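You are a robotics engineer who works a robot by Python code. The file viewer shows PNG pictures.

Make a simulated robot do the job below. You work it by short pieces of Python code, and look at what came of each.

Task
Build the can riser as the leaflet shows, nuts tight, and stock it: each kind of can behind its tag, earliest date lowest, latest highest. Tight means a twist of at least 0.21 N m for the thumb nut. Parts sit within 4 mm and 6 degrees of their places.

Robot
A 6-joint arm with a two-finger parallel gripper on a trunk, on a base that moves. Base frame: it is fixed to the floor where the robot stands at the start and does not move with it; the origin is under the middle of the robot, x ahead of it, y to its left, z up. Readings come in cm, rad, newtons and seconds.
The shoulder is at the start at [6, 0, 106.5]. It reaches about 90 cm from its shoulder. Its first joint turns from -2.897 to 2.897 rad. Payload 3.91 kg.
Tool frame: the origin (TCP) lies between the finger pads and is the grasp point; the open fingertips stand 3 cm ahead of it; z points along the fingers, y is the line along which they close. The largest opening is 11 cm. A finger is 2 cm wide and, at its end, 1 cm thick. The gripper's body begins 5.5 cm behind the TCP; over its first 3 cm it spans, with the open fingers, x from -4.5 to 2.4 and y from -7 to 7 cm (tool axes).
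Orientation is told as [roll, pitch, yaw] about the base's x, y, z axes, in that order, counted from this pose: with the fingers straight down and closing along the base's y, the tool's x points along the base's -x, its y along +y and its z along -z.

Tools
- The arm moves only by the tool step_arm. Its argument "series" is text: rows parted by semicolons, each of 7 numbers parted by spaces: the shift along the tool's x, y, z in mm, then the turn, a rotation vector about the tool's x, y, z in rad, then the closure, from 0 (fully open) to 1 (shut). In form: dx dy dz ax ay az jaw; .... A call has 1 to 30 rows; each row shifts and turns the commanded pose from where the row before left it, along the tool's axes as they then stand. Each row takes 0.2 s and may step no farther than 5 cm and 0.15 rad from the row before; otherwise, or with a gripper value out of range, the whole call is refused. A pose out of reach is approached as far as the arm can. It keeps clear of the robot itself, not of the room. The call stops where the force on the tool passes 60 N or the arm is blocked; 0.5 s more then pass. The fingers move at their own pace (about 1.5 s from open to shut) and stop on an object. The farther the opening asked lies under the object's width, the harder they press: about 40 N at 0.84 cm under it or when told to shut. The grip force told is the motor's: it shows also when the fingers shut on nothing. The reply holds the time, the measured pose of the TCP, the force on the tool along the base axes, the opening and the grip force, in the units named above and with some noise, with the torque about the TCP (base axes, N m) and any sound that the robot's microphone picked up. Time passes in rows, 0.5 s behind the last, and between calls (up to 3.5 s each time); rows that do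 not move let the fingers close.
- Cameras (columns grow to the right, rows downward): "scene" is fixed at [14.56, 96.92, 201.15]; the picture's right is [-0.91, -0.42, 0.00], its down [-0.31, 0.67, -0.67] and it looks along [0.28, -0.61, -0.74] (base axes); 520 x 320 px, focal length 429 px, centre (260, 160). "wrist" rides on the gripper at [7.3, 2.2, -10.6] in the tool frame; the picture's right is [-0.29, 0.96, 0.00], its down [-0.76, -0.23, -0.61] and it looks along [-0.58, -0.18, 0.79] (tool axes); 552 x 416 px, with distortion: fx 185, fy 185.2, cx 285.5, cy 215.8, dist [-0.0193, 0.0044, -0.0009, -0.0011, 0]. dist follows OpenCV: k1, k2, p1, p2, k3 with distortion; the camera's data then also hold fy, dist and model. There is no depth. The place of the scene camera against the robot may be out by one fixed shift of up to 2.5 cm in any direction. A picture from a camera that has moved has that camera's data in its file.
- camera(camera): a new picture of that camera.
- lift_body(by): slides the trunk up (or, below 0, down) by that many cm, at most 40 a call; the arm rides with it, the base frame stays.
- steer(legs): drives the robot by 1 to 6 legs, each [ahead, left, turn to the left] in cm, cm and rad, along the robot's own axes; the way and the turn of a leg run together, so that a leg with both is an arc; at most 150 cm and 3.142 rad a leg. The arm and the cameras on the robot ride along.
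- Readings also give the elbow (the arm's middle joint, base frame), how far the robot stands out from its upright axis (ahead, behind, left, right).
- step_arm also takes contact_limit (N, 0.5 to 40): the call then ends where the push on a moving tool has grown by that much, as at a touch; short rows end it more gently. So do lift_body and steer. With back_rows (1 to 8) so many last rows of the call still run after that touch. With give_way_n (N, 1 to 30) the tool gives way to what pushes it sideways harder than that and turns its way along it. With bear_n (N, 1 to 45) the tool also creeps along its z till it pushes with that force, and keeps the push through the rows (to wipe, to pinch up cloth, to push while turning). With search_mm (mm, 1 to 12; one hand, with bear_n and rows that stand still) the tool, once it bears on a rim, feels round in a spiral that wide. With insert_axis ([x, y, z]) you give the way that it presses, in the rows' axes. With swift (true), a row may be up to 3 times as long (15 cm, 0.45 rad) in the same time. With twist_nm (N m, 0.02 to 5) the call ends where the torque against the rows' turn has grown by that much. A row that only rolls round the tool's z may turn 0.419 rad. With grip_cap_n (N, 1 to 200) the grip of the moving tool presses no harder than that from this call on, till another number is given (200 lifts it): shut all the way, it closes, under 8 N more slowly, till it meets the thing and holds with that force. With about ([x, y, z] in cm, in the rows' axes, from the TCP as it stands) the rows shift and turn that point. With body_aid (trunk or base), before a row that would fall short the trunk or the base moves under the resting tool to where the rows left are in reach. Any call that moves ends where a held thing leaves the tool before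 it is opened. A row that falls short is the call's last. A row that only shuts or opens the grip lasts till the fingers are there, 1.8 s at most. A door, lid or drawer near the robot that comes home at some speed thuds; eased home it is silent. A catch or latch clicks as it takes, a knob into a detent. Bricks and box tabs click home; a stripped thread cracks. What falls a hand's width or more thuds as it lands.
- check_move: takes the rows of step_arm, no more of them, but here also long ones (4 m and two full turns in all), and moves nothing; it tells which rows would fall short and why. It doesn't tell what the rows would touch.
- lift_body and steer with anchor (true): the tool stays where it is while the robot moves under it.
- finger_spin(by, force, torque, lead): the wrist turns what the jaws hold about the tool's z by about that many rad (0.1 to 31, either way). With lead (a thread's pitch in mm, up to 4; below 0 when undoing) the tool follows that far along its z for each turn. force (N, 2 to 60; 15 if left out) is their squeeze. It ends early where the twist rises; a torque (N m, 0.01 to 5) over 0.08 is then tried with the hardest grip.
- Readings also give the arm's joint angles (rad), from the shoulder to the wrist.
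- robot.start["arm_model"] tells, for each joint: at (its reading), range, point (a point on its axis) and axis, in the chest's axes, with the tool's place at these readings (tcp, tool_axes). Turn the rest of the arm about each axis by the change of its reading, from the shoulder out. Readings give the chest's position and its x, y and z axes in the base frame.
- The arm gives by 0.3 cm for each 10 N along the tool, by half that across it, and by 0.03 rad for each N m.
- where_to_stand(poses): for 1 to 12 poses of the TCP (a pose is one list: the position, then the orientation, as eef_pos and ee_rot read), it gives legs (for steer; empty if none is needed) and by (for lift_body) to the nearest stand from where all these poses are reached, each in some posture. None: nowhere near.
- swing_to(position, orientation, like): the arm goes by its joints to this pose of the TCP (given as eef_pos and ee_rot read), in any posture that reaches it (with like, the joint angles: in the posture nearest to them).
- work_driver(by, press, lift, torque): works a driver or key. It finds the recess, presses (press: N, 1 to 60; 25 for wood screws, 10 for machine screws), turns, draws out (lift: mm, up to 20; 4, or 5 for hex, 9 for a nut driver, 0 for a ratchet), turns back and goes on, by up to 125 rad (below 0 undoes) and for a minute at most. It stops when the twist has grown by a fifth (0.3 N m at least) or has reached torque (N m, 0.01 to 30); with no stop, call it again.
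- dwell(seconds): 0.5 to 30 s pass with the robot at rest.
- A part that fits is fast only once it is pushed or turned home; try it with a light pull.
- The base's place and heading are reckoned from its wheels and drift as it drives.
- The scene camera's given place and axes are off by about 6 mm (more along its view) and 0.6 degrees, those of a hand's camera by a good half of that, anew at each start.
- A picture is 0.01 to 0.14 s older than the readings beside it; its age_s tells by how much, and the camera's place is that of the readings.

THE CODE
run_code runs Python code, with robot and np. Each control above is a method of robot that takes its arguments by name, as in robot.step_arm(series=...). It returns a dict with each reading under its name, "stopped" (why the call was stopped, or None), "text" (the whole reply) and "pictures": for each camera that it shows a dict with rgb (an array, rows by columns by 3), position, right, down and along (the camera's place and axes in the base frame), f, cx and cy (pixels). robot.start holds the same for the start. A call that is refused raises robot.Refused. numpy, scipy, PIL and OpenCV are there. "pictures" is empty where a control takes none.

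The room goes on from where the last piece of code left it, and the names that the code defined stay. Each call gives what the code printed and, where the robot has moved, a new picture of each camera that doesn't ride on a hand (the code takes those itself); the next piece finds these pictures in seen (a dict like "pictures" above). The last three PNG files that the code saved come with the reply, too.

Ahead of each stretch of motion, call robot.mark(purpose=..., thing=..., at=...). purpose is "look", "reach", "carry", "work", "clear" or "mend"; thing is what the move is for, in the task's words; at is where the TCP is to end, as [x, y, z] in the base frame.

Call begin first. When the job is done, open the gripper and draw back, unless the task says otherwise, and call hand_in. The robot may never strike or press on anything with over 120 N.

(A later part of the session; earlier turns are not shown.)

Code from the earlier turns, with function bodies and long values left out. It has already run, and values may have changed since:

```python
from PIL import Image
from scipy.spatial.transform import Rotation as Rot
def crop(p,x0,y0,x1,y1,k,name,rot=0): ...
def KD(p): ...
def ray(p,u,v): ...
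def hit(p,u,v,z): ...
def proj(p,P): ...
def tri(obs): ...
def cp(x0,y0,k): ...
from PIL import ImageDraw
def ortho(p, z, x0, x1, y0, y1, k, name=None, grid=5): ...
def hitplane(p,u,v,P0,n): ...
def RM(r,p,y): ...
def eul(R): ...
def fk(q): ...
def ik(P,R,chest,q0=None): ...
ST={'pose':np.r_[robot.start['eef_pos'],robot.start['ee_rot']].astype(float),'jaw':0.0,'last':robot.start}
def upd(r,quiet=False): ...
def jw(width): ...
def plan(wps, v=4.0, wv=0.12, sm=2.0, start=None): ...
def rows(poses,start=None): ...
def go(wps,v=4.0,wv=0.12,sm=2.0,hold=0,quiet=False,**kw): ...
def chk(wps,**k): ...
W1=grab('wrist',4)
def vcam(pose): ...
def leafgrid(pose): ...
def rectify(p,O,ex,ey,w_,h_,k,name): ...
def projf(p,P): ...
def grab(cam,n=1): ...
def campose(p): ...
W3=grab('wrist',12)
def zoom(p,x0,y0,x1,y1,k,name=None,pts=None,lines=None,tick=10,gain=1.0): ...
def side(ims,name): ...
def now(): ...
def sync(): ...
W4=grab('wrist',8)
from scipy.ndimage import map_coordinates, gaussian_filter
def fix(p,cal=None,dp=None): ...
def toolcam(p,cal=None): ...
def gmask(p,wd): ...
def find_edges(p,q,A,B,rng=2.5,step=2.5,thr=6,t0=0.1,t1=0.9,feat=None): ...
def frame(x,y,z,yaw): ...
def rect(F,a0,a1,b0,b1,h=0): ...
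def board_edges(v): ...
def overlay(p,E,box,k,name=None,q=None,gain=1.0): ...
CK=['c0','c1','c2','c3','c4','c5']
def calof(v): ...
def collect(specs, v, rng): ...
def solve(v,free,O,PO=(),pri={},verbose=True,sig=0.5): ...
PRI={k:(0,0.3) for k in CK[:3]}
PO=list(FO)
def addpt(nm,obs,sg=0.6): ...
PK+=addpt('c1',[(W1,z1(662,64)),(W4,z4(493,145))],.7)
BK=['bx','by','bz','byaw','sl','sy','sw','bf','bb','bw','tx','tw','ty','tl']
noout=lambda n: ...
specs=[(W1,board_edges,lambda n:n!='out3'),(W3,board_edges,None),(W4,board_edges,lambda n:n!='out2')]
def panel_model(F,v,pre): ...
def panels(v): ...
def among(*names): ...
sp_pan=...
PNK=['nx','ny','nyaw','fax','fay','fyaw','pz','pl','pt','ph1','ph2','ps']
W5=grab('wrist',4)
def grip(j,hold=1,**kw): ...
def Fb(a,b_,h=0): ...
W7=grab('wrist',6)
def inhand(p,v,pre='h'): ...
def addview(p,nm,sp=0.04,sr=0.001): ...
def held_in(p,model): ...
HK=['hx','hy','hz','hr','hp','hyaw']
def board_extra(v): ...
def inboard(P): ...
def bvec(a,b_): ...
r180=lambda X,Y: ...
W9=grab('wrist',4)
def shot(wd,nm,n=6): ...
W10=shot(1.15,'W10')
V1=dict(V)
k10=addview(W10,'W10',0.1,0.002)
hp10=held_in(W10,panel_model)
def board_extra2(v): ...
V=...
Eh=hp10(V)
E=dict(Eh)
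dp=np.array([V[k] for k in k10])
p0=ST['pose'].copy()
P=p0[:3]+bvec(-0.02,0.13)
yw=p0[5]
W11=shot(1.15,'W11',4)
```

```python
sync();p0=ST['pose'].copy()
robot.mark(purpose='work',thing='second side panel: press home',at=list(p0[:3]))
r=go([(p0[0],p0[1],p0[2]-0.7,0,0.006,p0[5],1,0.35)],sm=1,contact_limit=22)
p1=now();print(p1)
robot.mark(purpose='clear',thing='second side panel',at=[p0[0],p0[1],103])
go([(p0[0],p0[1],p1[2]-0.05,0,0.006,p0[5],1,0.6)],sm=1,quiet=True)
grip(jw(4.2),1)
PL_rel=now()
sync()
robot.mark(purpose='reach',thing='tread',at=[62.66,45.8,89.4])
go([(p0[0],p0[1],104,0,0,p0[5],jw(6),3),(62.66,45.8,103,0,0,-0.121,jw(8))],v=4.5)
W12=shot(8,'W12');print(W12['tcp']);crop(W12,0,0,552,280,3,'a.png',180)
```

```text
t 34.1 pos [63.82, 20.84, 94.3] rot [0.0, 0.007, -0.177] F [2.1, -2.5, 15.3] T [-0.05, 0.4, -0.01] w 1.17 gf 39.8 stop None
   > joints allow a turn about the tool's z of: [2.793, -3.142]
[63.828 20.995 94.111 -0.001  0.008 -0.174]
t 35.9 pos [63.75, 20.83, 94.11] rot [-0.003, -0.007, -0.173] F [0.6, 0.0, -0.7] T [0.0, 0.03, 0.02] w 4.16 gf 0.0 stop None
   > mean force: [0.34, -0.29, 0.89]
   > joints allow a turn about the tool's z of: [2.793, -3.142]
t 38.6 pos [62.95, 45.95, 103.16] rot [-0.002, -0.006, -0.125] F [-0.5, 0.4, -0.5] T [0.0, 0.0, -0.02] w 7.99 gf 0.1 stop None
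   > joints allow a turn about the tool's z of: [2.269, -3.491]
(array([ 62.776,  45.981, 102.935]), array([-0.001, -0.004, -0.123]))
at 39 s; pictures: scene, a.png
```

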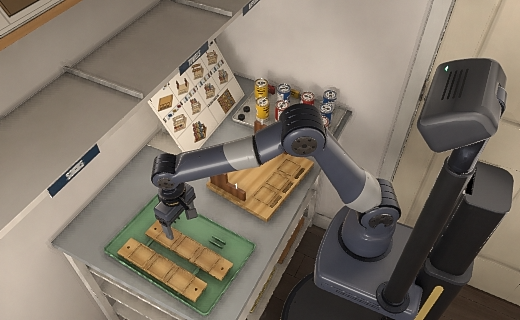

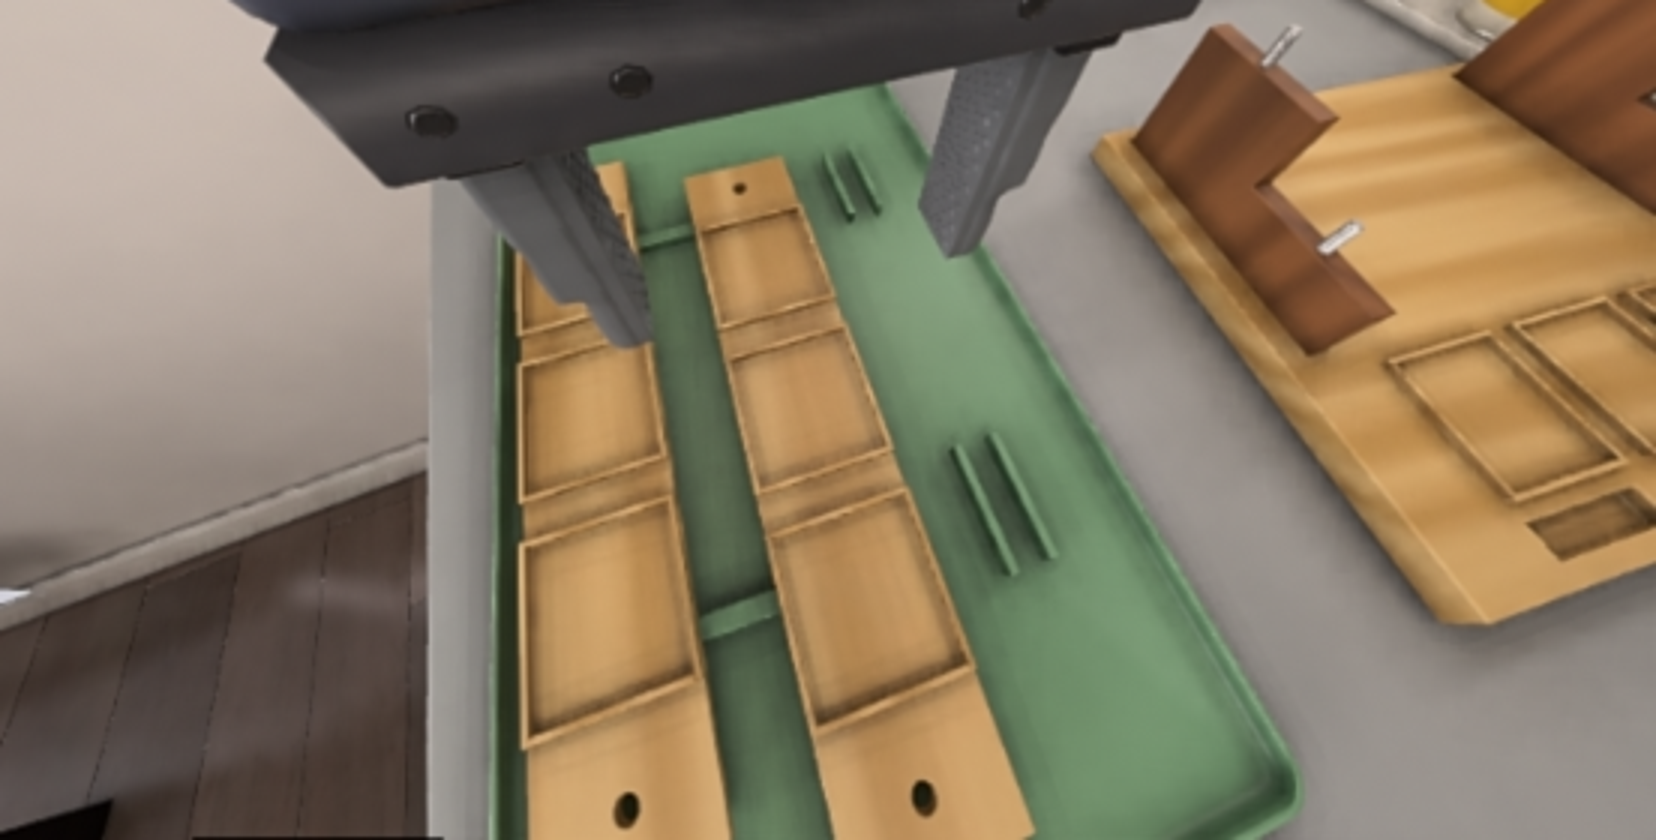

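```python
def circ(F,a,b_,h,r,pre,n=10):
    E={}
    for i in range(n):
        t=2*np.pi*i/n;c_,s_=np.cos(t),np.sin(t);d=0.12*r
        E[pre+str(i)]=(F(a+r*c_+d*s_,b_+r*s_-d*c_,h),F(a+r*c_-d*s_,b_+r*s_+d*c_,h))
    return E
def tread_model(F,v,pre):
    E={};l,w_=v['tL'],v['tW']
    E[pre+'endN']=(F(-l,-w_),F(-l,w_));E[pre+'endF']=(F(l,-w_),F(l,w_))
    for s,sn in((1,'P'),(-1,'M')):
        E[pre+'sideN'+sn]=(F(-l,s*w_),F(-10.8,s*w_));E[pre+'sideF'+sn]=(F(l,s*w_),F(10.8,s*w_))
        E[pre+'bot'+sn]=(F(-l,s*w_,-v['tT']),F(l,s*w_,-v['tT']))
        for j in(-1,0,1):
            E[pre+'rs%d'%j+sn]=(F(j*v['ty']-v['rO'],s*w_,v['rH']),F(j*v['ty']+v['rO'],s*w_,v['rH']))
            E[pre+'ro%d'%j+sn]=(F(j*v['ty']+s*v['rO'],-w_,v['rH']),F(j*v['ty']+s*v['rO'],w_,v['rH']))
            E[pre+'ri%d'%j+sn]=(F(j*v['ty']+s*v['rI'],-w_+.3,v['rH']),F(j*v['ty']+s*v['rI'],w_-.3,v['rH']))
    E.update(circ(F,-v['tH'],0,0,v['tR'],pre+'hN'));E.update(circ(F,v['tH'],0,0,v['tR'],pre+'hF'))
    return E
def treads(v):
    E=tread_model(frame(v['t1x'],v['t1y'],v['tz'],v['t1yaw']),v,'1');E.update(tread_model(frame(v['t2x'],v['t2y'],v['tz'],v['t2yaw']),v,'2'));return E
V.update(t1x=62.66,t1y=45.8,t1yaw=-0.1214,t2x=66.26,t2y=54.6,t2yaw=-0.1117,tz=87.5,tL=14.72,tW=3.02,tT=1.1,rO=3.03,rI=2.8,rH=0.35,tH=12.78,tR=0.4)
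def pref(*ps):
    L=' '.join(ps).split();return lambda n:any(n.startswith(x) for x in L)
sp_tr=[(W4,treads,pref('1hN 2hN 2hF 1endN 2endN 1sideN 2sideNP 2bot M 2sideFP'.replace('2bot M','2botM'))),
       (W5,treads,pref('1hN 2hN 1sideNP 2sideNP 2botM')),
       (W9,treads,pref('1hF 2hF 1endF 2endF 1sideFP 2sideFP 2botM')),
       (W10,treads,pref('1hF 1endF 1botM')),
       (W12,treads,pref('1hF 1hN 2hN 1endF 1sideF 1sideN 2sideNP 2botM'))]
k9=addview(W9,'W9');k12=addview(W12,'W12');k10=addview(W10,'W10')
TK=['t1x','t1y','t1yaw','t2x','t2y','t2yaw','tz','tL','tW','tT','tH','tR']
for rng in(2.5,1.5,1.2):
    O=collect(sp_tr,V,rng);V=solve(V,TK+k9+k12+k10,O,(),PRI,verbose=rng<1.3)
E=treads(V)
side([overlay(W12,E,(220,0,400,240),4),overlay(W9,E,(290,0,530,240),4)],'a.png')
# studs in the panel's own frame from the in-hand views
def stud_lines(F,a,h0,h1,r=0.3): 
    E=circ(F,a,0,h1,r,'s',16);E.update(circ(F,a,0,h0,r,'b',16));return E
F10=inhand(W10,V)
F7=inhand(W7,V1)
side([zoom(W10,240,100,280,140,18,lines=[projf(fix(W10),np.array(e_)) for e_ in stud_lines(F10,-3.8,V['ph1'],V['ph1']+2.05).values()]),zoom(W7,240,100,280,140,18,lines=[projf(fix(W7),np.array(e_)) for e_ in stud_lines(F7,-3.8,V['ph1'],V['ph1']+2.05).values()])],'b.png')
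```

```text
t1x=62.75(0.022)  t1y=45.74(0.017)  t1yaw=-0.1239(0.0011)  t2x=66.35(0.027)  t2y=54.69(0.029)  t2yaw=-0.1143(0.0013)  tz=87.34(0.036)  tL=14.57(0.028)  tW=3.023(0.0099)  tT=0.8477(0.028)  tH=12.86(0.023)  tR=0.3896(0.0032)  W9_x=0.04104(0.044)  W9_y=-0.08711(0.037)  W9_z=0.0041(0.036)  W9_a=-0.0001176(0.00098)  W9_b=-0.0001582(0.001)  W9_c=-0.000209(0.001)  W12_x=0.0412(0.023)  W12_y=0.04075(0.025)  W12_z=-0.04162(0.036)  W12_a=0.0004461(0.0011)  W12_b=3.127e-05(0.00095)  W12_c=-0.0006258(0.00095)  W10_x=0.003029(0.035)  W10_y=-0.02156(0.039)  W10_z=-0.005054(0.033)  W10_a=-0.0001348(0.00092)  W10_b=-0.0002461(0.00099)  W10_c=7.653e-05(0.00092)
rms 0.3892592875782103 534
at 39 s; pictures: a.png, b.png
```

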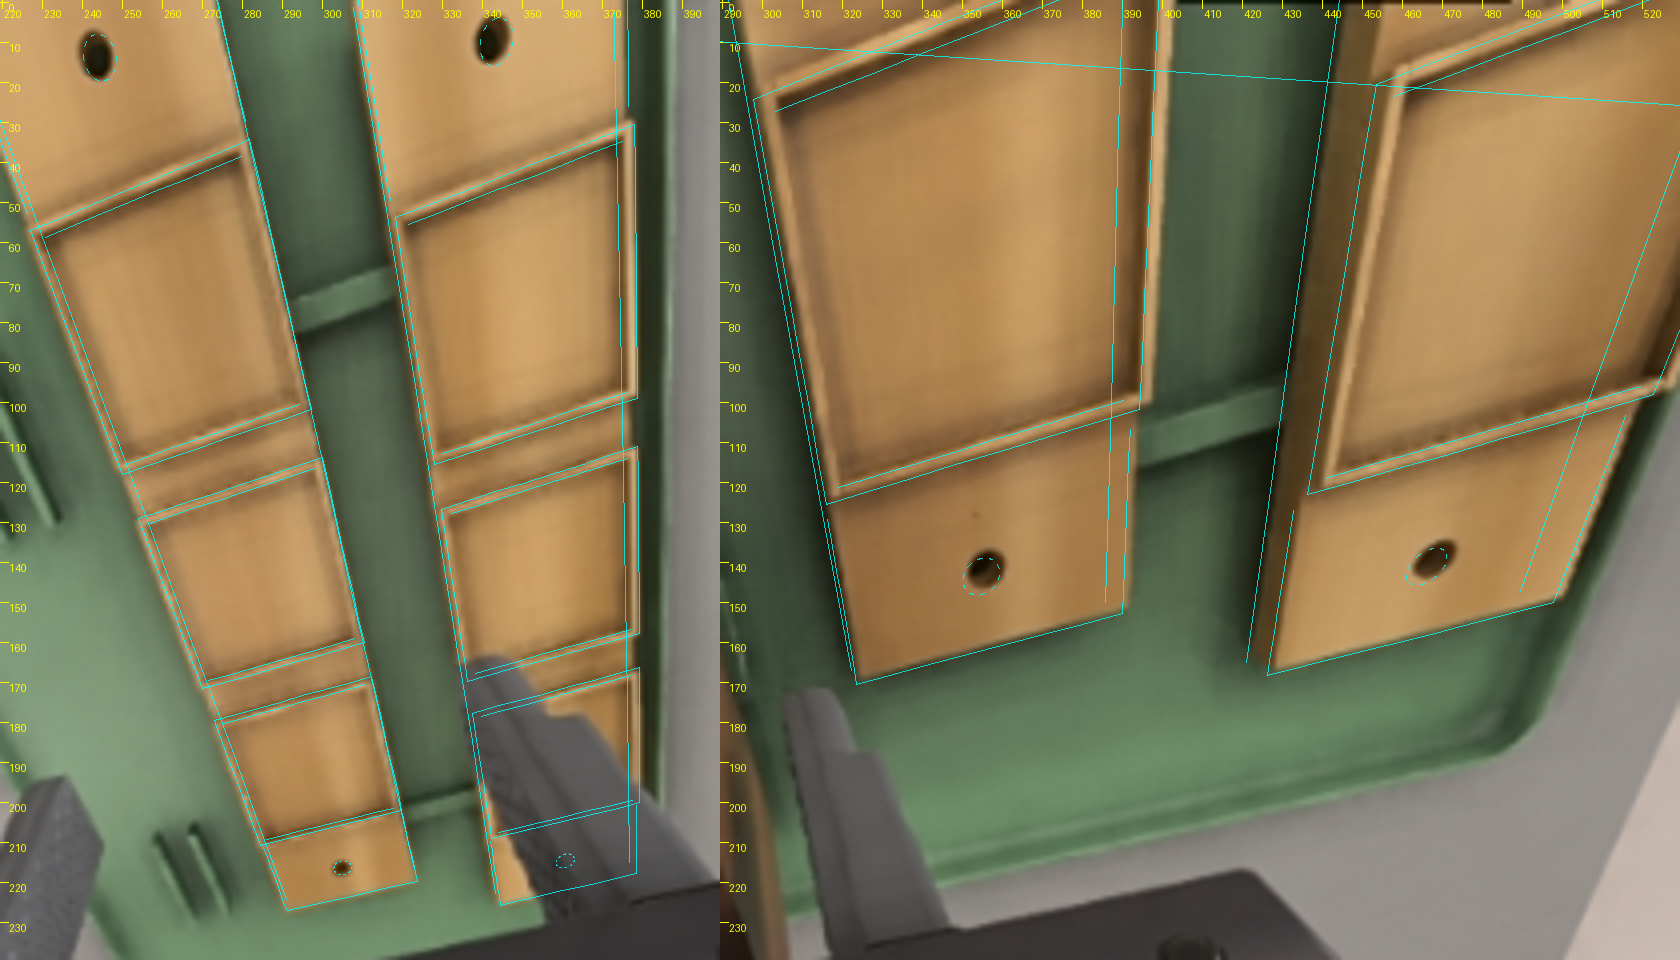

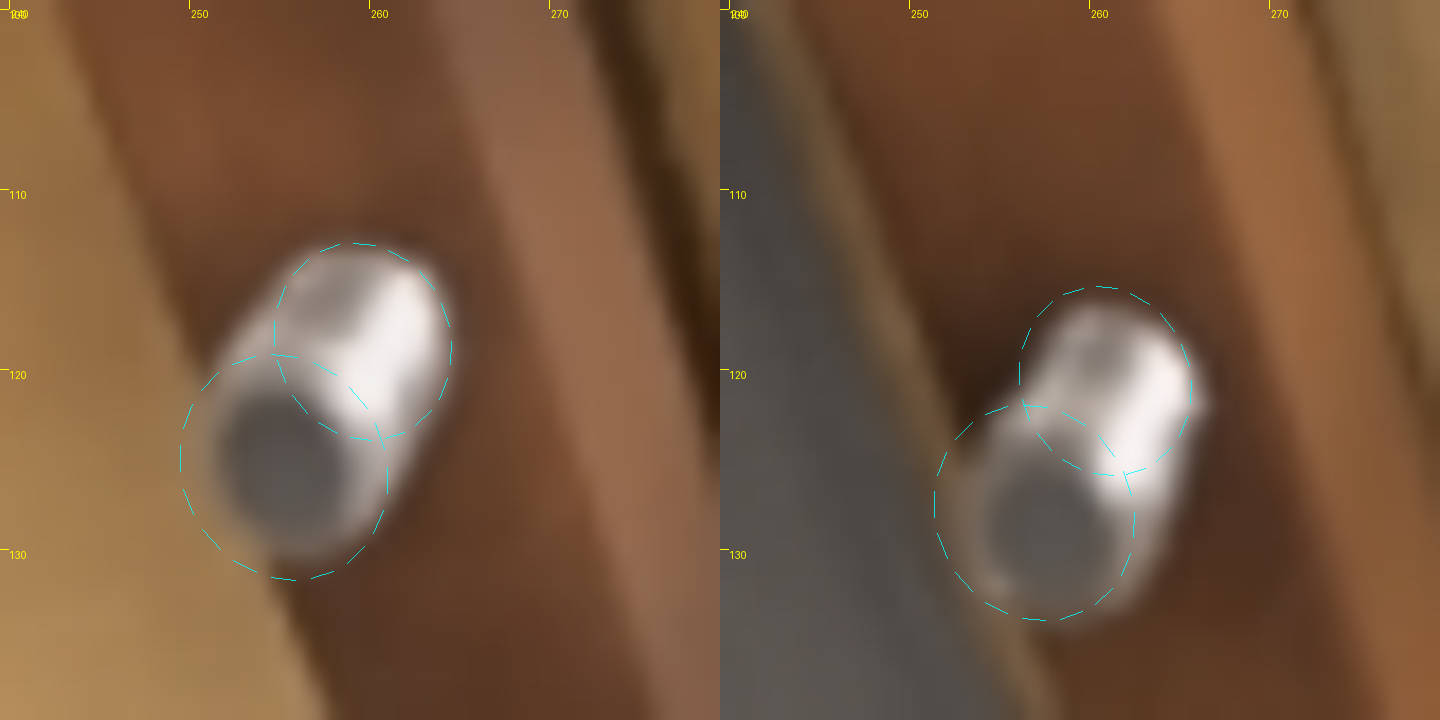

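```python
sync()
G=np.array([V['t1x'],V['t1y'],89.4])
robot.mark(purpose='reach',thing='tread',at=list(G))
go([(G[0],G[1],92,0,0,V['t1yaw'],jw(7.8)),(*G,0,0,V['t1yaw'],jw(7.8),1.5)],v=3.5)
W13=shot(7.8,'W13');print(W13['tcp'])
overlay(W13,{k:x for k,x in treads(V).items() if k[0]=='1'},(160,0,420,250),4,'a.png')
```

```text
t 41.0 pos [62.69, 45.56, 89.69] rot [0.0, 0.004, -0.125] F [-0.2, -0.4, 0.6] T [-0.02, -0.02, -0.03] w 7.78 gf 0.0 stop None
   > joints allow a turn about the tool's z of: [2.269, -3.491]
(array([62.822, 45.656, 89.513]), array([ 0.003,  0.007, -0.124]))
at 41 s; pictures: scene, a.png
```

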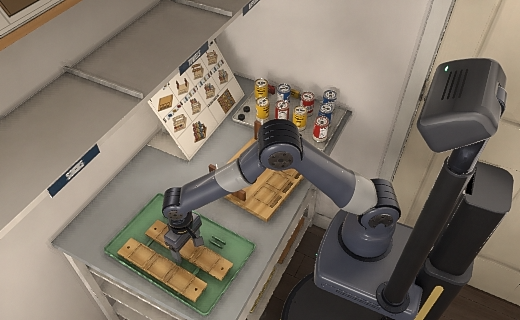

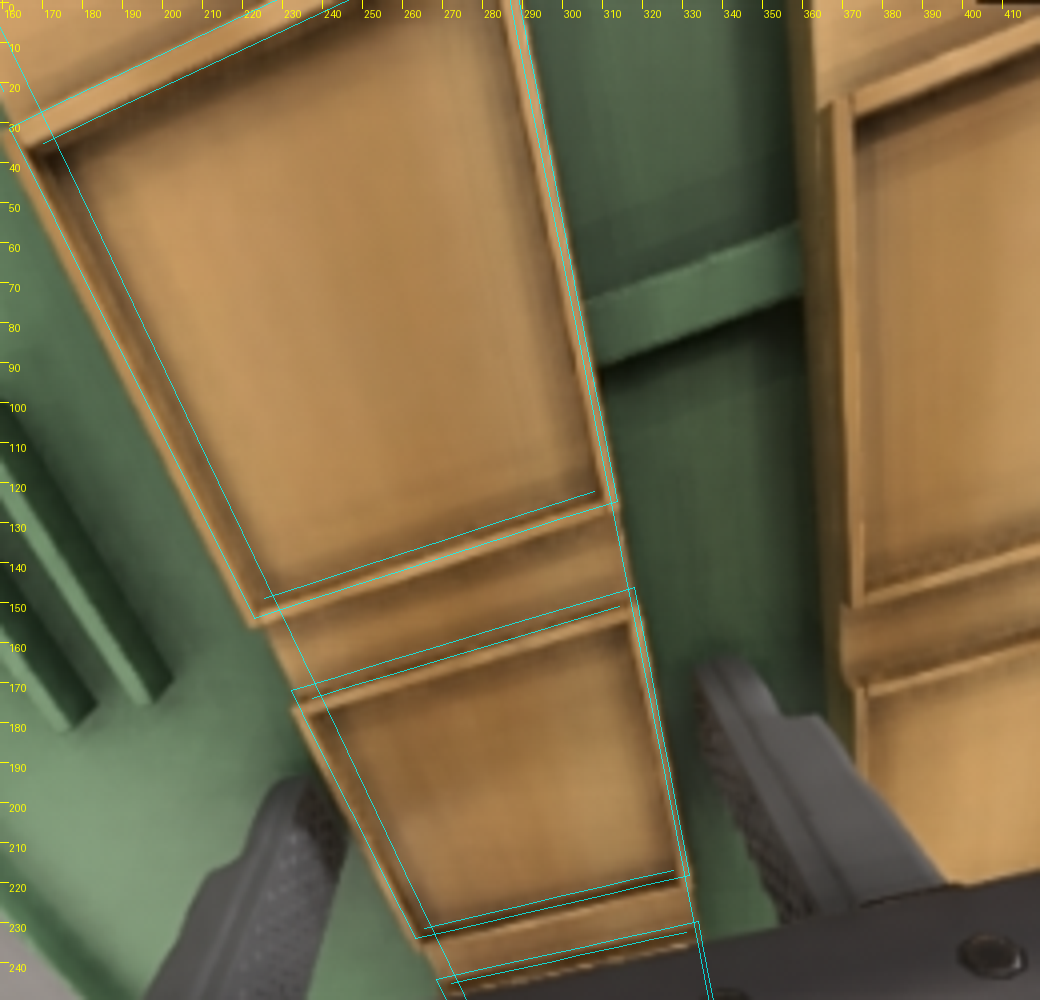

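```python
grip(1.0,1)
W14=shot(6.0,'W14');print(W14['tcp'])
k13=addview(W13,'W13')
V.update(rH=0.55,rO=3.03,rI=2.8,tz=87.4)
sp_rib=[(W13,treads,pref('1ro-1 1ri-1 1ro0 1ri0 1rs-1 1rs0 2rs-1P 2botM')),(W12,treads,pref('1ro 1rs 2rs-1P 2ro-1')),(W9,treads,pref('1ro1 1ri1 1rs1 2ro1 2ri1')),(W5,treads,pref('1ro-1 1ri-1 1ro0 1rs-1 2ro-1'))]
for rng in(2,1.3,1.0):
    O=collect(sp_tr,V,1.2)+collect(sp_rib,V,rng);V=solve(V,TK+['rH','rO','rI']+k9+k12+k10+k13,O,(),PRI,verbose=rng<1.1)
E1={k:x for k,x in treads(V).items() if k[0]=='1'}
side([overlay(W13,E1,(160,0,360,250),4),overlay(W14,E1,(160,0,360,250),4)],'a.png')
```

```text
t 42.0 pos [62.68, 45.54, 89.69] rot [-0.001, 0.004, -0.125] F [0.5, 0.3, -0.6] T [0.02, -0.05, 0.04] w 5.93 gf 39.7 stop None
   > mean force: [-0.07, 0.16, -0.1]
   > joints allow a turn about the tool's z of: [2.269, -3.491]
(array([62.819, 45.598, 89.53 ]), array([ 0.001,  0.008, -0.124]))
t1x=62.71(0.0098)  t1y=45.71(0.012)  t1yaw=-0.1249(0.00087)  t2x=66.32(0.013)  t2y=54.7(0.022)  t2yaw=-0.1103(0.0012)  tz=87.41(0.025)  tL=14.51(0.019)  tW=3.03(0.0062)  tT=0.8262(0.023)  tH=12.83(0.011)  tR=0.3871(0.003)  rH=0.3939(0.021)  rO=2.959(0.0063)  rI=2.782(0.0069)  W9_x=-0.01493(0.015)  W9_y=-0.03414(0.023)  W9_z=0.06806(0.034)  W9_a=-0.0004858(0.0011)  W9_b=0.000223(0.001)  W9_c=-0.0003866(0.00089)  W12_x=0.01386(0.019)  W12_y=0.02854(0.02)  W12_z=-0.03642(0.024)  W12_a=0.0002097(0.00097)  W12_b=-0.0003148(0.00092)  W12_c=-0.0007637(0.00086)  W10_x=-0.003641(0.031)  W10_y=0.003181(0.032)  W10_z=0.002528(0.031)  W10_a=8.484e-05(0.0009)  W10_b=-5.114e-05(0.00093)  W10_c=0.0001581(0.00087)  W13_x=-0.01226(0.011)  W13_y=-0.01755(0.016)  W13_z=-0.02286(0.025)  W13_a=0.003178(0.0021)  W13_b=-0.0003969(0.0011)  W13_c=0.0006055(0.0011)
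rms 0.373172623470519 1536
at 42 s; pictures: scene, a.png
```

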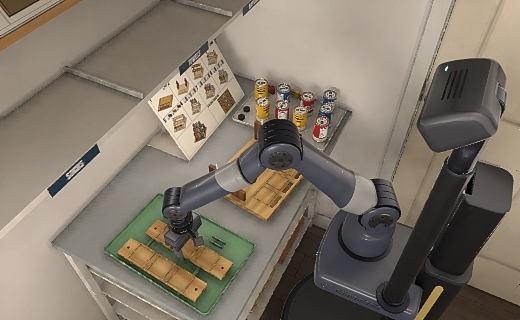

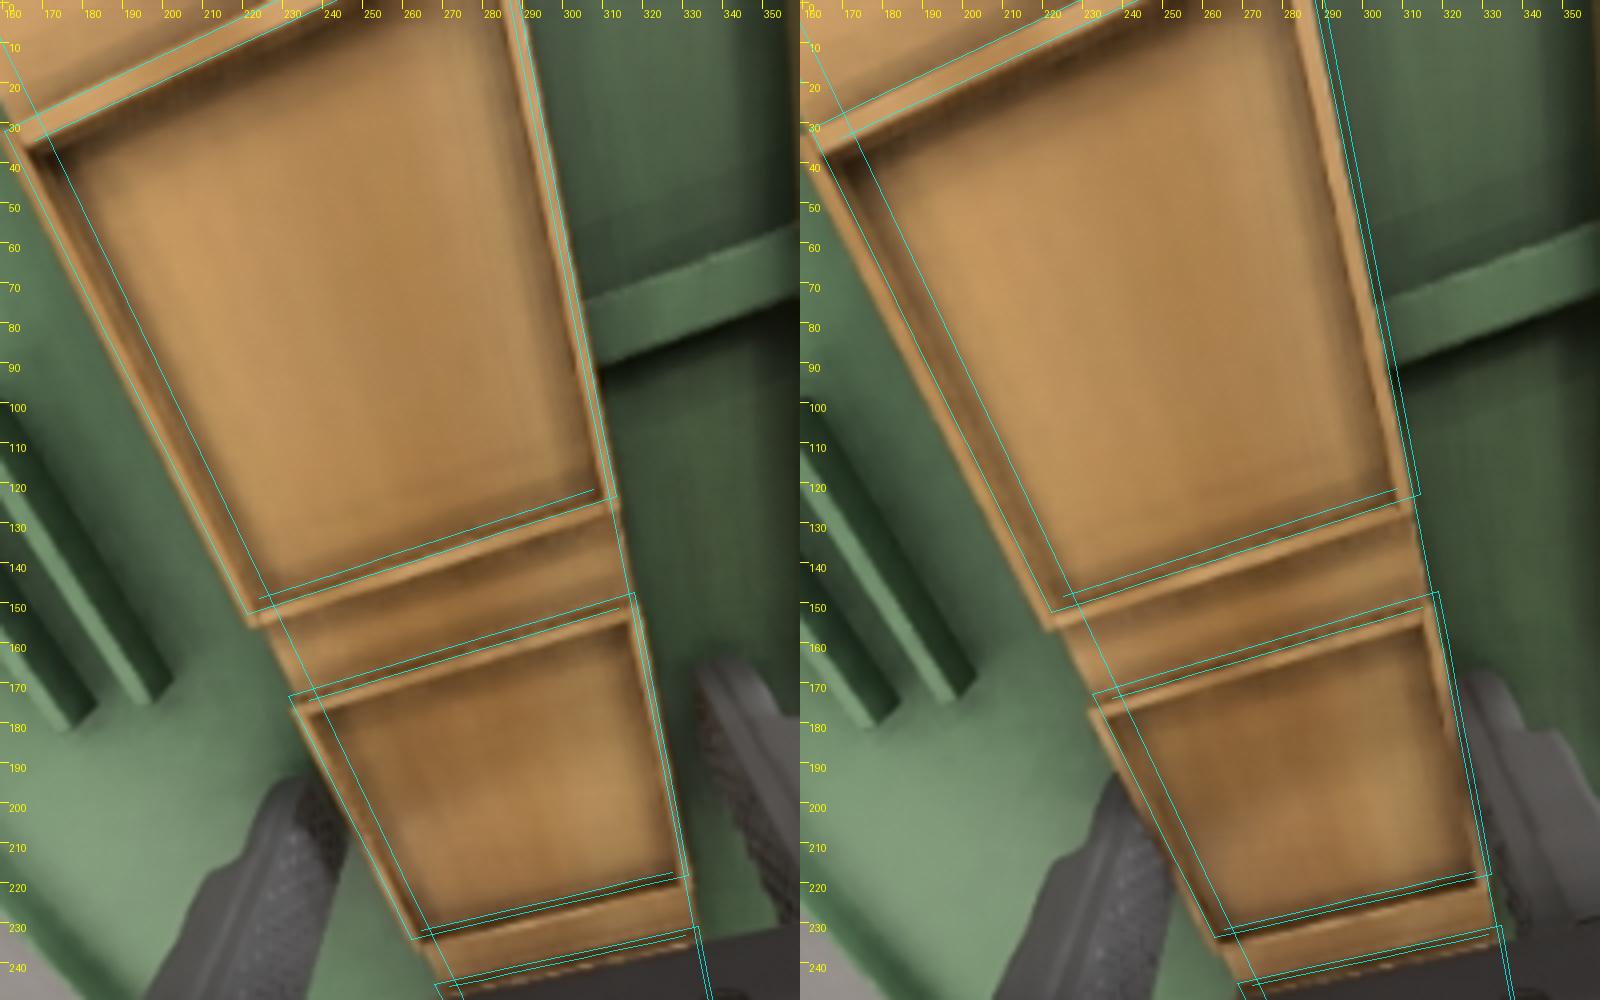

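```python
def prof(p,F,h,xs,q=None):
    q=q or fix(p);out=0
    for y in np.linspace(-1.8,1.8,13):
        uv=projf(q,np.array([F(x,y,h) for x in xs]));g=p['rgbf'].mean(2)
        val=map_coordinates(g,[uv[:,1],uv[:,0]],order=3,cval=np.nan);m=map_coordinates(p['mask'].astype(float),[uv[:,1],uv[:,0]],order=0,cval=1)
        val[m>0]=np.nan;out=out+val/13
    return out
def plot(curves,xs,name,H=170):
    I=Image.new('RGB',(1600,H*len(curves)),'white');d=ImageDraw.Draw(I)
    X=lambda x:(x-xs[0])/(xs[-1]-xs[0])*1600
    for x in range(int(np.ceil(xs[0])),int(xs[-1])+1):d.line([(X(x),0),(X(x),I.height)],fill=(220,220,220));d.text((X(x)+2,0),str(x),fill='black')
    for i,(nm,c_) in enumerate(curves):
        d.text((5,i*H+20),nm,fill='red');pts=[(X(x),(i+1)*H-(y-50)/130*H) for x,y in zip(xs,c_) if np.isfinite(y)]
        if pts:d.line(pts,fill='blue')
    I.save(name)
xs=np.arange(-12,12,0.02);F1=frame(V['t1x'],V['t1y'],V['tz'],V['t1yaw'])
plot([(p['name']+' h=%g'%h,prof(p,F1,h,xs)) for p,h in((W12,.4),(W5,.4),(W9,.4),(W13,.4),(W13,.6),(W12,.6))],xs,'a.png')
```

```text
at 42 s; pictures: a.png
```

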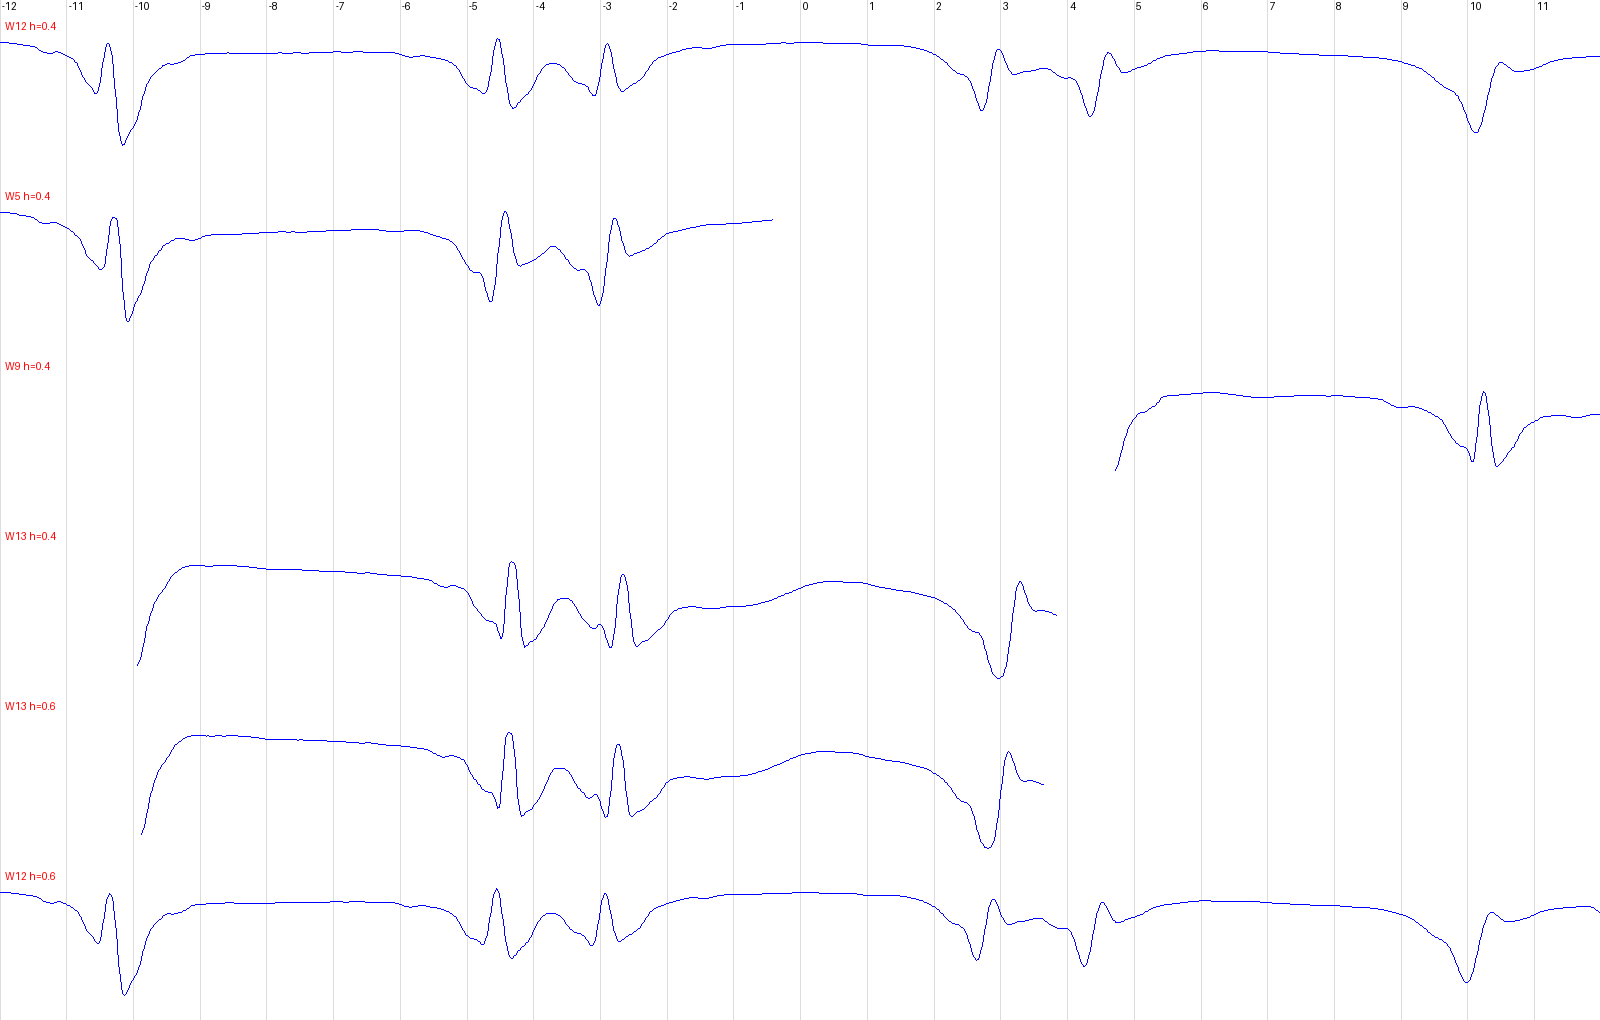

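```python
def find_ridges(p,q,A,B,rng=2.5,step=3,t0=0.12,t1=0.88):
    uv=projf(q,np.array([A,B]));L=np.linalg.norm(uv[1]-uv[0]);n=int(np.clip(L/step,3,20))
    ts=np.linspace(t0,t1,n);P=A+ts[:,None]*(B-A)
    c0=projf(q,P);c1=projf(q,P+0.01*(B-A));tg=c1-c0;tg/=np.linalg.norm(tg,axis=1,keepdims=True)+1e-9;nm=np.c_[-tg[:,1],tg[:,0]]
    out=[];G_=p.setdefault('g',p['rgbf'].mean(2))
    for t,c_,n_,g_,Pk in zip(ts,c0,nm,tg,P):
        if not(7<c_[0]<544 and 7<c_[1]<408) or p['mask'][int(c_[1]),int(c_[0])]:continue
        dd=np.cross(B-A,[0,0,1.]);dd/=np.linalg.norm(dd)
        wpx=abs((projf(q,Pk+0.2*dd)[0]-c_)@n_)
        if wpx<1.1:continue
        k=int(round(max(wpx*0.9,1.5)/0.25));ss=np.arange(-rng-k*.25,rng+k*.25+.01,0.25)
        pr=0
        for o in(-1,0,1):
            xy=c_+ss[:,None]*n_+o*g_;pr=pr+map_coordinates(G_,[xy[:,1],xy[:,0]],order=1)/3
        sm_=np.convolve(pr,np.ones(2*(k//3)+1)/(2*(k//3)+1),'same')
        g=np.minimum(sm_[k:-k]-pr[:-2*k],sm_[k:-k]-pr[2*k:]);s2=ss[k:-k];i=np.argmax(g)
        if g[i]<6 or i in(0,len(g)-1):continue
        m=(g>0.5*g[i])&(abs(s2-s2[i])<k*.25);wg=g[m]-0.5*g[i];s=(s2[m]*wg).sum()/wg.sum()
        out.append((t,*(c_+s*n_),*n_))
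    return np.array(out).reshape(-1,5)
def collect(specs,v,rng):
    O=[]
    for p,fn,flt in specs:
        dp=np.array([v.get(p.get('name','')+k,0) for k in('_x','_y','_z','_a','_b','_c')])
        q=fix(p,calof(v),dp);E=fn(v)
        for nm,(A,B) in E.items():
            if flt and not flt(nm):continue
            s=find_ridges(p,q,A,B,rng) if 'rc' in nm else find_edges(p,q,A,B,rng)
            if len(s):O.append((p,fn,nm,s))
    return O
def tread_model(F,v,pre):
    E={};l,w_=v['tL'],v['tW']
    E[pre+'endN']=(F(-l,-w_),F(-l,w_));E[pre+'endF']=(F(l,-w_),F(l,w_))
    for s,sn in((1,'P'),(-1,'M')):
        E[pre+'sideN'+sn]=(F(-l,s*w_),F(-10.8,s*w_));E[pre+'sideF'+sn]=(F(l,s*w_),F(10.8,s*w_))
        E[pre+'bot'+sn]=(F(-l,s*w_,-v['tT']),F(l,s*w_,-v['tT']))
        for j in(-1,0,1):
            E[pre+'rs%d'%j+sn]=(F(j*v['ty']-v['rC'],s*w_,v['rH']),F(j*v['ty']+v['rC'],s*w_,v['rH']))
            E[pre+'rc%d'%j+sn]=(F(j*v['ty']+s*v['rC'],-w_,v['rH']),F(j*v['ty']+s*v['rC'],w_,v['rH']))
    E.update(circ(F,-v['tH'],0,0,v['tR'],pre+'hN'));E.update(circ(F,v['tH'],0,0,v['tR'],pre+'hF'))
    return E
def board_ribs(v):
    F=frame(v['bx'],v['by'],v['bz'],v['byaw']);E={}
    for j in(-1,0,1):
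        for i,ed in enumerate(rect(F,v['qx']-v['rC'],v['qx']+v['rC'],j*v['ty']-v['rC'],j*v['ty']+v['rC'],v['rH'])):E['rc%d_%d'%(j,i)]=ed
    return E
V.update(rC=2.9,rH=0.55,tz=87.5,qx=-11.3)
for k in k13:V[k]=0
V['W13_x']=-0.15
overlay(W3,board_ribs(V),(130,0,360,100),6,'b.png')
sp_rib=[(W13,treads,pref('1rc 1rs-1 1rs0 2rs-1P 2rc-1')),(W12,treads,pref('1rc 1rs 2rs-1P 2rc-1')),(W9,treads,pref('1rc 1rs1 2rc1')),(W5,treads,pref('1rc 1rs-1 2rc-1')),(W4,treads,pref('1rc-1 2rc-1'))]
for k in k13[:1]:PRI[k]=(0,0.15)
for rng in(2.5,1.5):
    O=collect(sp_tr,V,1.5)+collect(sp_rib,V,rng);V=solve(V,TK+['rH','rC']+k9+k12+k10+k13,O,(),PRI,verbose=rng<2)
E1={k:x for k,x in treads(V).items() if k[0]=='1'}
side([overlay(W13,E1,(160,0,360,250),4,q=fix(W13,None,np.array([V[k] for k in k13])))],'a.png')
```

```text
t1x=62.68(0.0095)  t1y=45.7(0.012)  t1yaw=-0.1243(0.00084)  t2x=66.26(0.012)  t2y=54.58(0.02)  t2yaw=-0.1146(0.00094)  tz=87.48(0.025)  tL=14.51(0.015)  tW=3.004(0.0056)  tT=0.8503(0.021)  tH=12.8(0.0099)  tR=0.3899(0.0026)  rH=0.5508(0.019)  rC=2.898(0.0053)  W9_x=0.03935(0.015)  W9_y=-0.1238(0.023)  W9_z=-0.01246(0.024)  W9_a=-0.0002508(0.00096)  W9_b=8.875e-05(0.00097)  W9_c=-0.00038(0.00082)  W12_x=0.04035(0.019)  W12_y=-0.007498(0.02)  W12_z=-0.05317(0.023)  W12_a=0.0004406(0.001)  W12_b=0.0003181(0.00095)  W12_c=-0.001503(0.0009)  W10_x=-0.0133(0.035)  W10_y=0.03168(0.04)  W10_z=0.02668(0.039)  W10_a=0.0005729(0.0011)  W10_b=-0.0002223(0.00097)  W10_c=0.0005485(0.001)  W13_x=-0.1431(0.011)  W13_y=-0.0294(0.014)  W13_z=-0.07532(0.023)  W13_a=0.0004045(0.00099)  W13_b=0.000167(0.00098)  W13_c=-0.0002575(0.00078)
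rms 0.3047778021290417 1593
at 42 s; pictures: b.png, a.png
```

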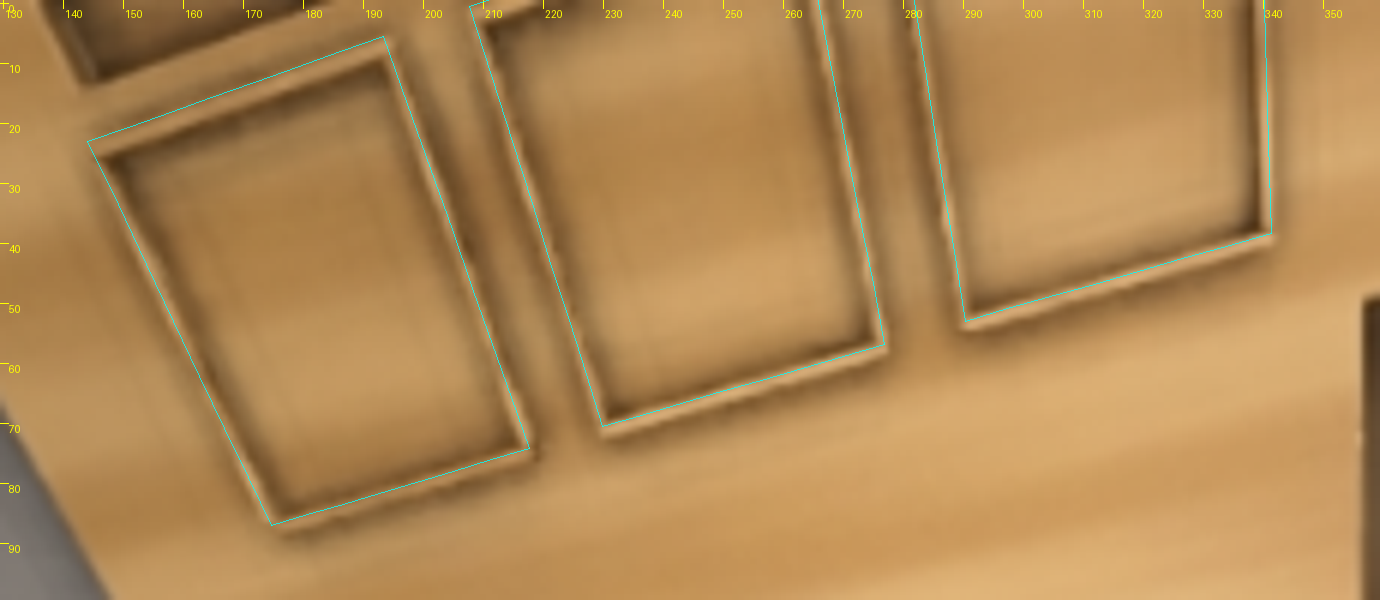

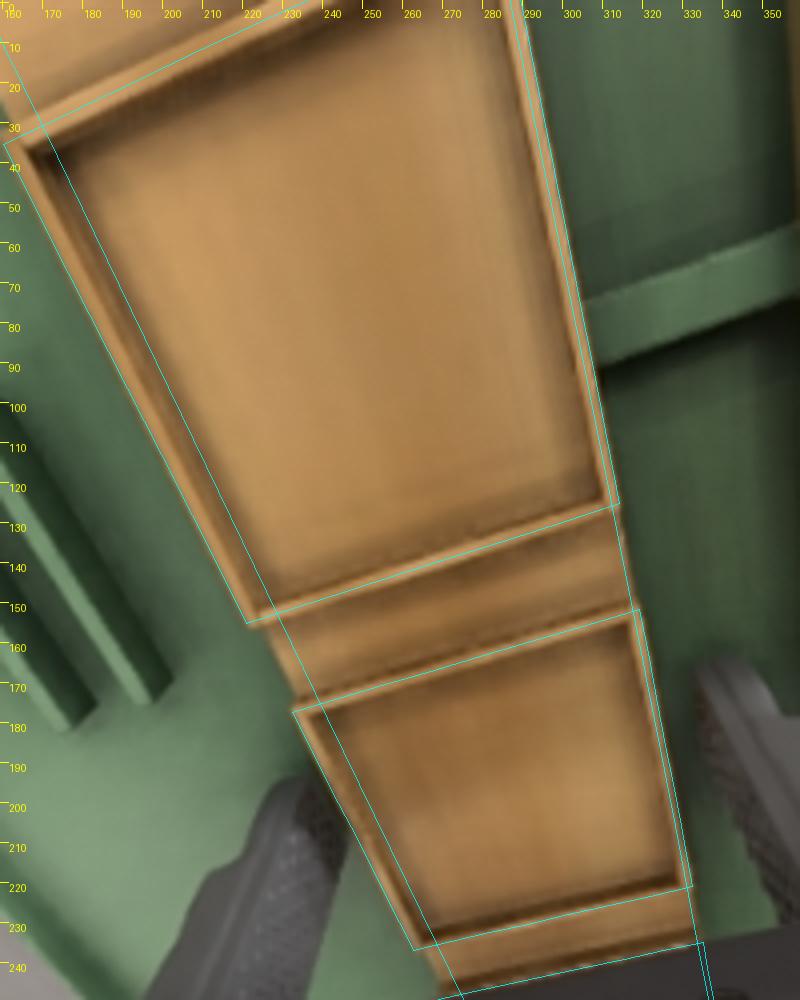

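```python
RD={'W1':([34.03,-2.82,118.55],[0,0.001,0]),'W3':([60.78,10.22,106.29],[0.003,-0.002,-0.1]),'W4':([58.15,38.79,104.6],[-0.001,-0.001,-0.098]),'W5':([57.7,39.35,94.17],[-0.002,-0.006,-0.116]),
'W7':([59.06,-4.21,96.7],[0.002,-0.001,-0.175]),'W9':([75.84,37.25,93.71],[-0.003,0.005,-0.113]),'W10':([63.83,20.73,96.53],[0.001,-0.005,-0.175]),'W12':([62.95,45.95,103.16],[-0.002,-0.006,-0.125]),'W13':([62.69,45.56,89.69],[0,0.004,-0.125])}
VW={p['name']:p for p in(W1,W3,W4,W5,W7,W9,W10,W12,W13)}
V['qx']=-11.2
sp_pan2=sp_pan+[(W9,panels,among('fx1 floM friserM fx3 fbotP ffrontP'))]
sp_b=specs+[(W10,board_extra2,None),(W12,board_edges,among('out3 tag1_0 tag1_2 tag1_3 tag1_1')),(W3,board_ribs,None),(W4,board_ribs,None),(W1,board_ribs,None),(W7,board_ribs,None),(W10,board_ribs,None),(W12,board_ribs,None)]
ALL=[n_+k for n_ in VW for k in('_x','_y','_z','_a','_b','_c')]
for k in ALL:PRI[k]=(0,0.1 if k[-1] in 'xyz' else 0.002)
GK=BK+PNK+TK+['rH','rC','qx']+CK+['fx','fz']+PK
import time;t_=time.time()
O=collect(sp_b,V,2.5)+collect(sp_pan2[:4],V,1.5)+collect(sp_pan2[4:],V,5)+collect(sp_tr,V,1.5)+collect(sp_rib,V,2.5)
V=solve(V,GK+ALL,O,PO,PRI,verbose=False);print(time.time()-t_)
O=collect(sp_b,V,1.5)+collect(sp_pan2,V,1.5)+collect(sp_tr,V,1.2)+collect(sp_rib,V,2)
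V=solve(V,GK+ALL,O,PO,PRI,verbose=False)
print({k:round(float(V[k]),4) for k in GK if k not in PK})
for n_,p in VW.items():
    print(n_,np.array([V[n_+k] for k in('_x','_y','_z')]).round(2),(1000*np.array([V[n_+k] for k in('_a','_b','_c')])).round(1),'|',(np.array(RD[n_][0])-p['tcp'][0]).round(2),(1000*Rot.from_matrix(RM(*RD[n_][1])@RM(*p['tcp'][1]).T).as_rotvec()).round(1))
```

```text
50.761337757110596
{'bx': 59.6864, 'by': 8.5857, 'bz': 87.753, 'byaw': -0.1743, 'sl': 7.155, 'sy': 12.7995, 'sw': 0.6371, 'bf': -17.1607, 'bb': 7.9537, 'bw': 14.7891, 'tx': -15.6708, 'tw': 0.6512, 'ty': 7.406, 'tl': 2.858, 'nx': 55.9875, 'ny': 39.6089, 'nyaw': -0.1135, 'fax': 73.8668, 'fay': 37.5681, 'fyaw': -0.1103, 'pz': 86.2738, 'pl': 7.0775, 'pt': 0.5566, 'ph1': 5.0419, 'ph2': 9.6391, 'ps': 0.1707, 't1x': 62.6812, 't1y': 45.7074, 't1yaw': -0.1238, 't2x': 66.2425, 't2y': 54.5773, 't2yaw': -0.1145, 'tz': 87.6625, 'tL': 14.4974, 'tW': 2.9979, 'tT': 0.851, 'tH': 12.7972, 'tR': 0.3897, 'rH': 0.5566, 'rC': 2.891, 'qx': -11.278, 'c0': -0.1341, 'c1': -0.119, 'c2': 0.2697, 'c3': -0.0043, 'c4': 0.006, 'c5': -0.0012, 'fx': 0.9512, 'fz': 2.947}
W1 [-0.   -0.04 -0.01] [-0.6 -1.  -0.8] | [ 0.15 -0.18 -0.05] [-0.7 -0.2 -0.1]
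W3 [-0.02  0.07  0.07] [0.2 0.7 0.7] | [-0.09  0.04  0.31] [ 2.1 -3.1  2. ]
W4 [ 0.1   0.01 -0.07] [-0.8  0.3  1.8] | [ 0.13 -0.12 -0.02] [-0.6 -1.3  2.2]
W5 [-0.01  0.05  0.03] [ 1.  -1.6  0.3] | [ 0.05 -0.09  0.17] [ 1.9 -4.5 -0.2]
W7 [-0.04  0.02 -0.1 ] [-0.  -0.1  0.1] | [0.07 0.01 0.07] [-2.9 -1.7 -1.4]
W9 [ 0.07 -0.09 -0.  ] [ 0.1  0.7 -0.6] | [ 0.14 -0.25  0.01] [-2.8 -1.5  1.5]
W10 [ 0.   -0.    0.13] [0.4 0.5 1.6] | [ 0.11 -0.02  0.26] [ 2.1 -1.8  0.6]
W12 [ 0.03  0.   -0.  ] [-0.1  0.2 -1.7] | [ 0.17 -0.03  0.22] [-0.8 -1.7 -1.9]
W13 [-0.16 -0.02 -0.02] [ 0.1  0.4 -0.3] | [-0.13 -0.1   0.18] [-3.7 -2.5 -0.7]
at 42 s; pictures: none, as the robot has not moved
```

```python
CAL=calof(V)
OFF=np.array([0.07,-0.08,0.13]);OFFR=np.array([-0.0005,-0.002,0.0])
def best(p):
    P,E_=campose(p);m=ST['meas']
    dr=Rot.from_matrix(RM(*m[3:6])@RM(*E_).T).as_rotvec()
    return P+0.5*(m[:3]-OFF-P),eul(Rot.from_rotvec(0.3*(dr-OFFR)).as_matrix()@RM(*E_))
def now():
    P,E_=best(grab('wrist',1));E_[2]+=2*np.pi*np.round((ST['pose'][5]-E_[2])/(2*np.pi));return np.r_[P,E_]
def shot(wd,nm,n=6):
    p=grab('wrist',n);p['mask']=gmask(p,wd);p['tcp']=best(p);p['ks']=addview(p,nm,0.06,0.0015);return p
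def camof(p): return fix(p,None,np.array([V.get(p['name']+k,0) for k in('_x','_y','_z','_a','_b','_c')]))
def overlay(p,E,box,k,name=None,q=None,gain=1.0):
    q=q or camof(p);L=[]
    for A_,B_ in E.values():
        uv=projf(q,A_+np.linspace(0,1,12)[:,None]*(B_-A_));uv=uv[~((uv[:,0]==-10)&(uv[:,1]==-10))]
        if len(uv)>1:L.append(uv)
    return zoom(p,*box,k,name,lines=L,gain=gain)
W14['ks']=addview(W14,'W14')
def fit_tread_hand(p,init=True):
    fn=held_in(p,tread_model)
    if init:
        V.update(hx=0.,hy=0.,hz=-1.88,hr=0.,hp=-0.005,hyaw=0.)
        PRI.update(hx=(0,.3),hy=(0,.1),hz=(-1.9,.3),hr=(0,.01),hp=(0,.02),hyaw=(0,.01))
    for rng in(3,2,1.5):
        O=collect([(p,fn,pref('hrc-1 hrc0 hrs-1 hrs0'))],V,rng);V.update(solve(V,HK,O,(),PRI,verbose=rng<2))
    return fn
h14=fit_tread_hand(W14)
overlay(W14,h14(V),(140,0,380,250),4,'a.png')
```

```text
hx=0.04693(0.0079)  hy=0.07439(0.029)  hz=-1.854(0.028)  hr=0.004598(0.0093)  hp=-0.004955(0.0044)  hyaw=0.01446(0.0037)
rms 0.44300394469519544 155
at 42 s; pictures: a.png
```

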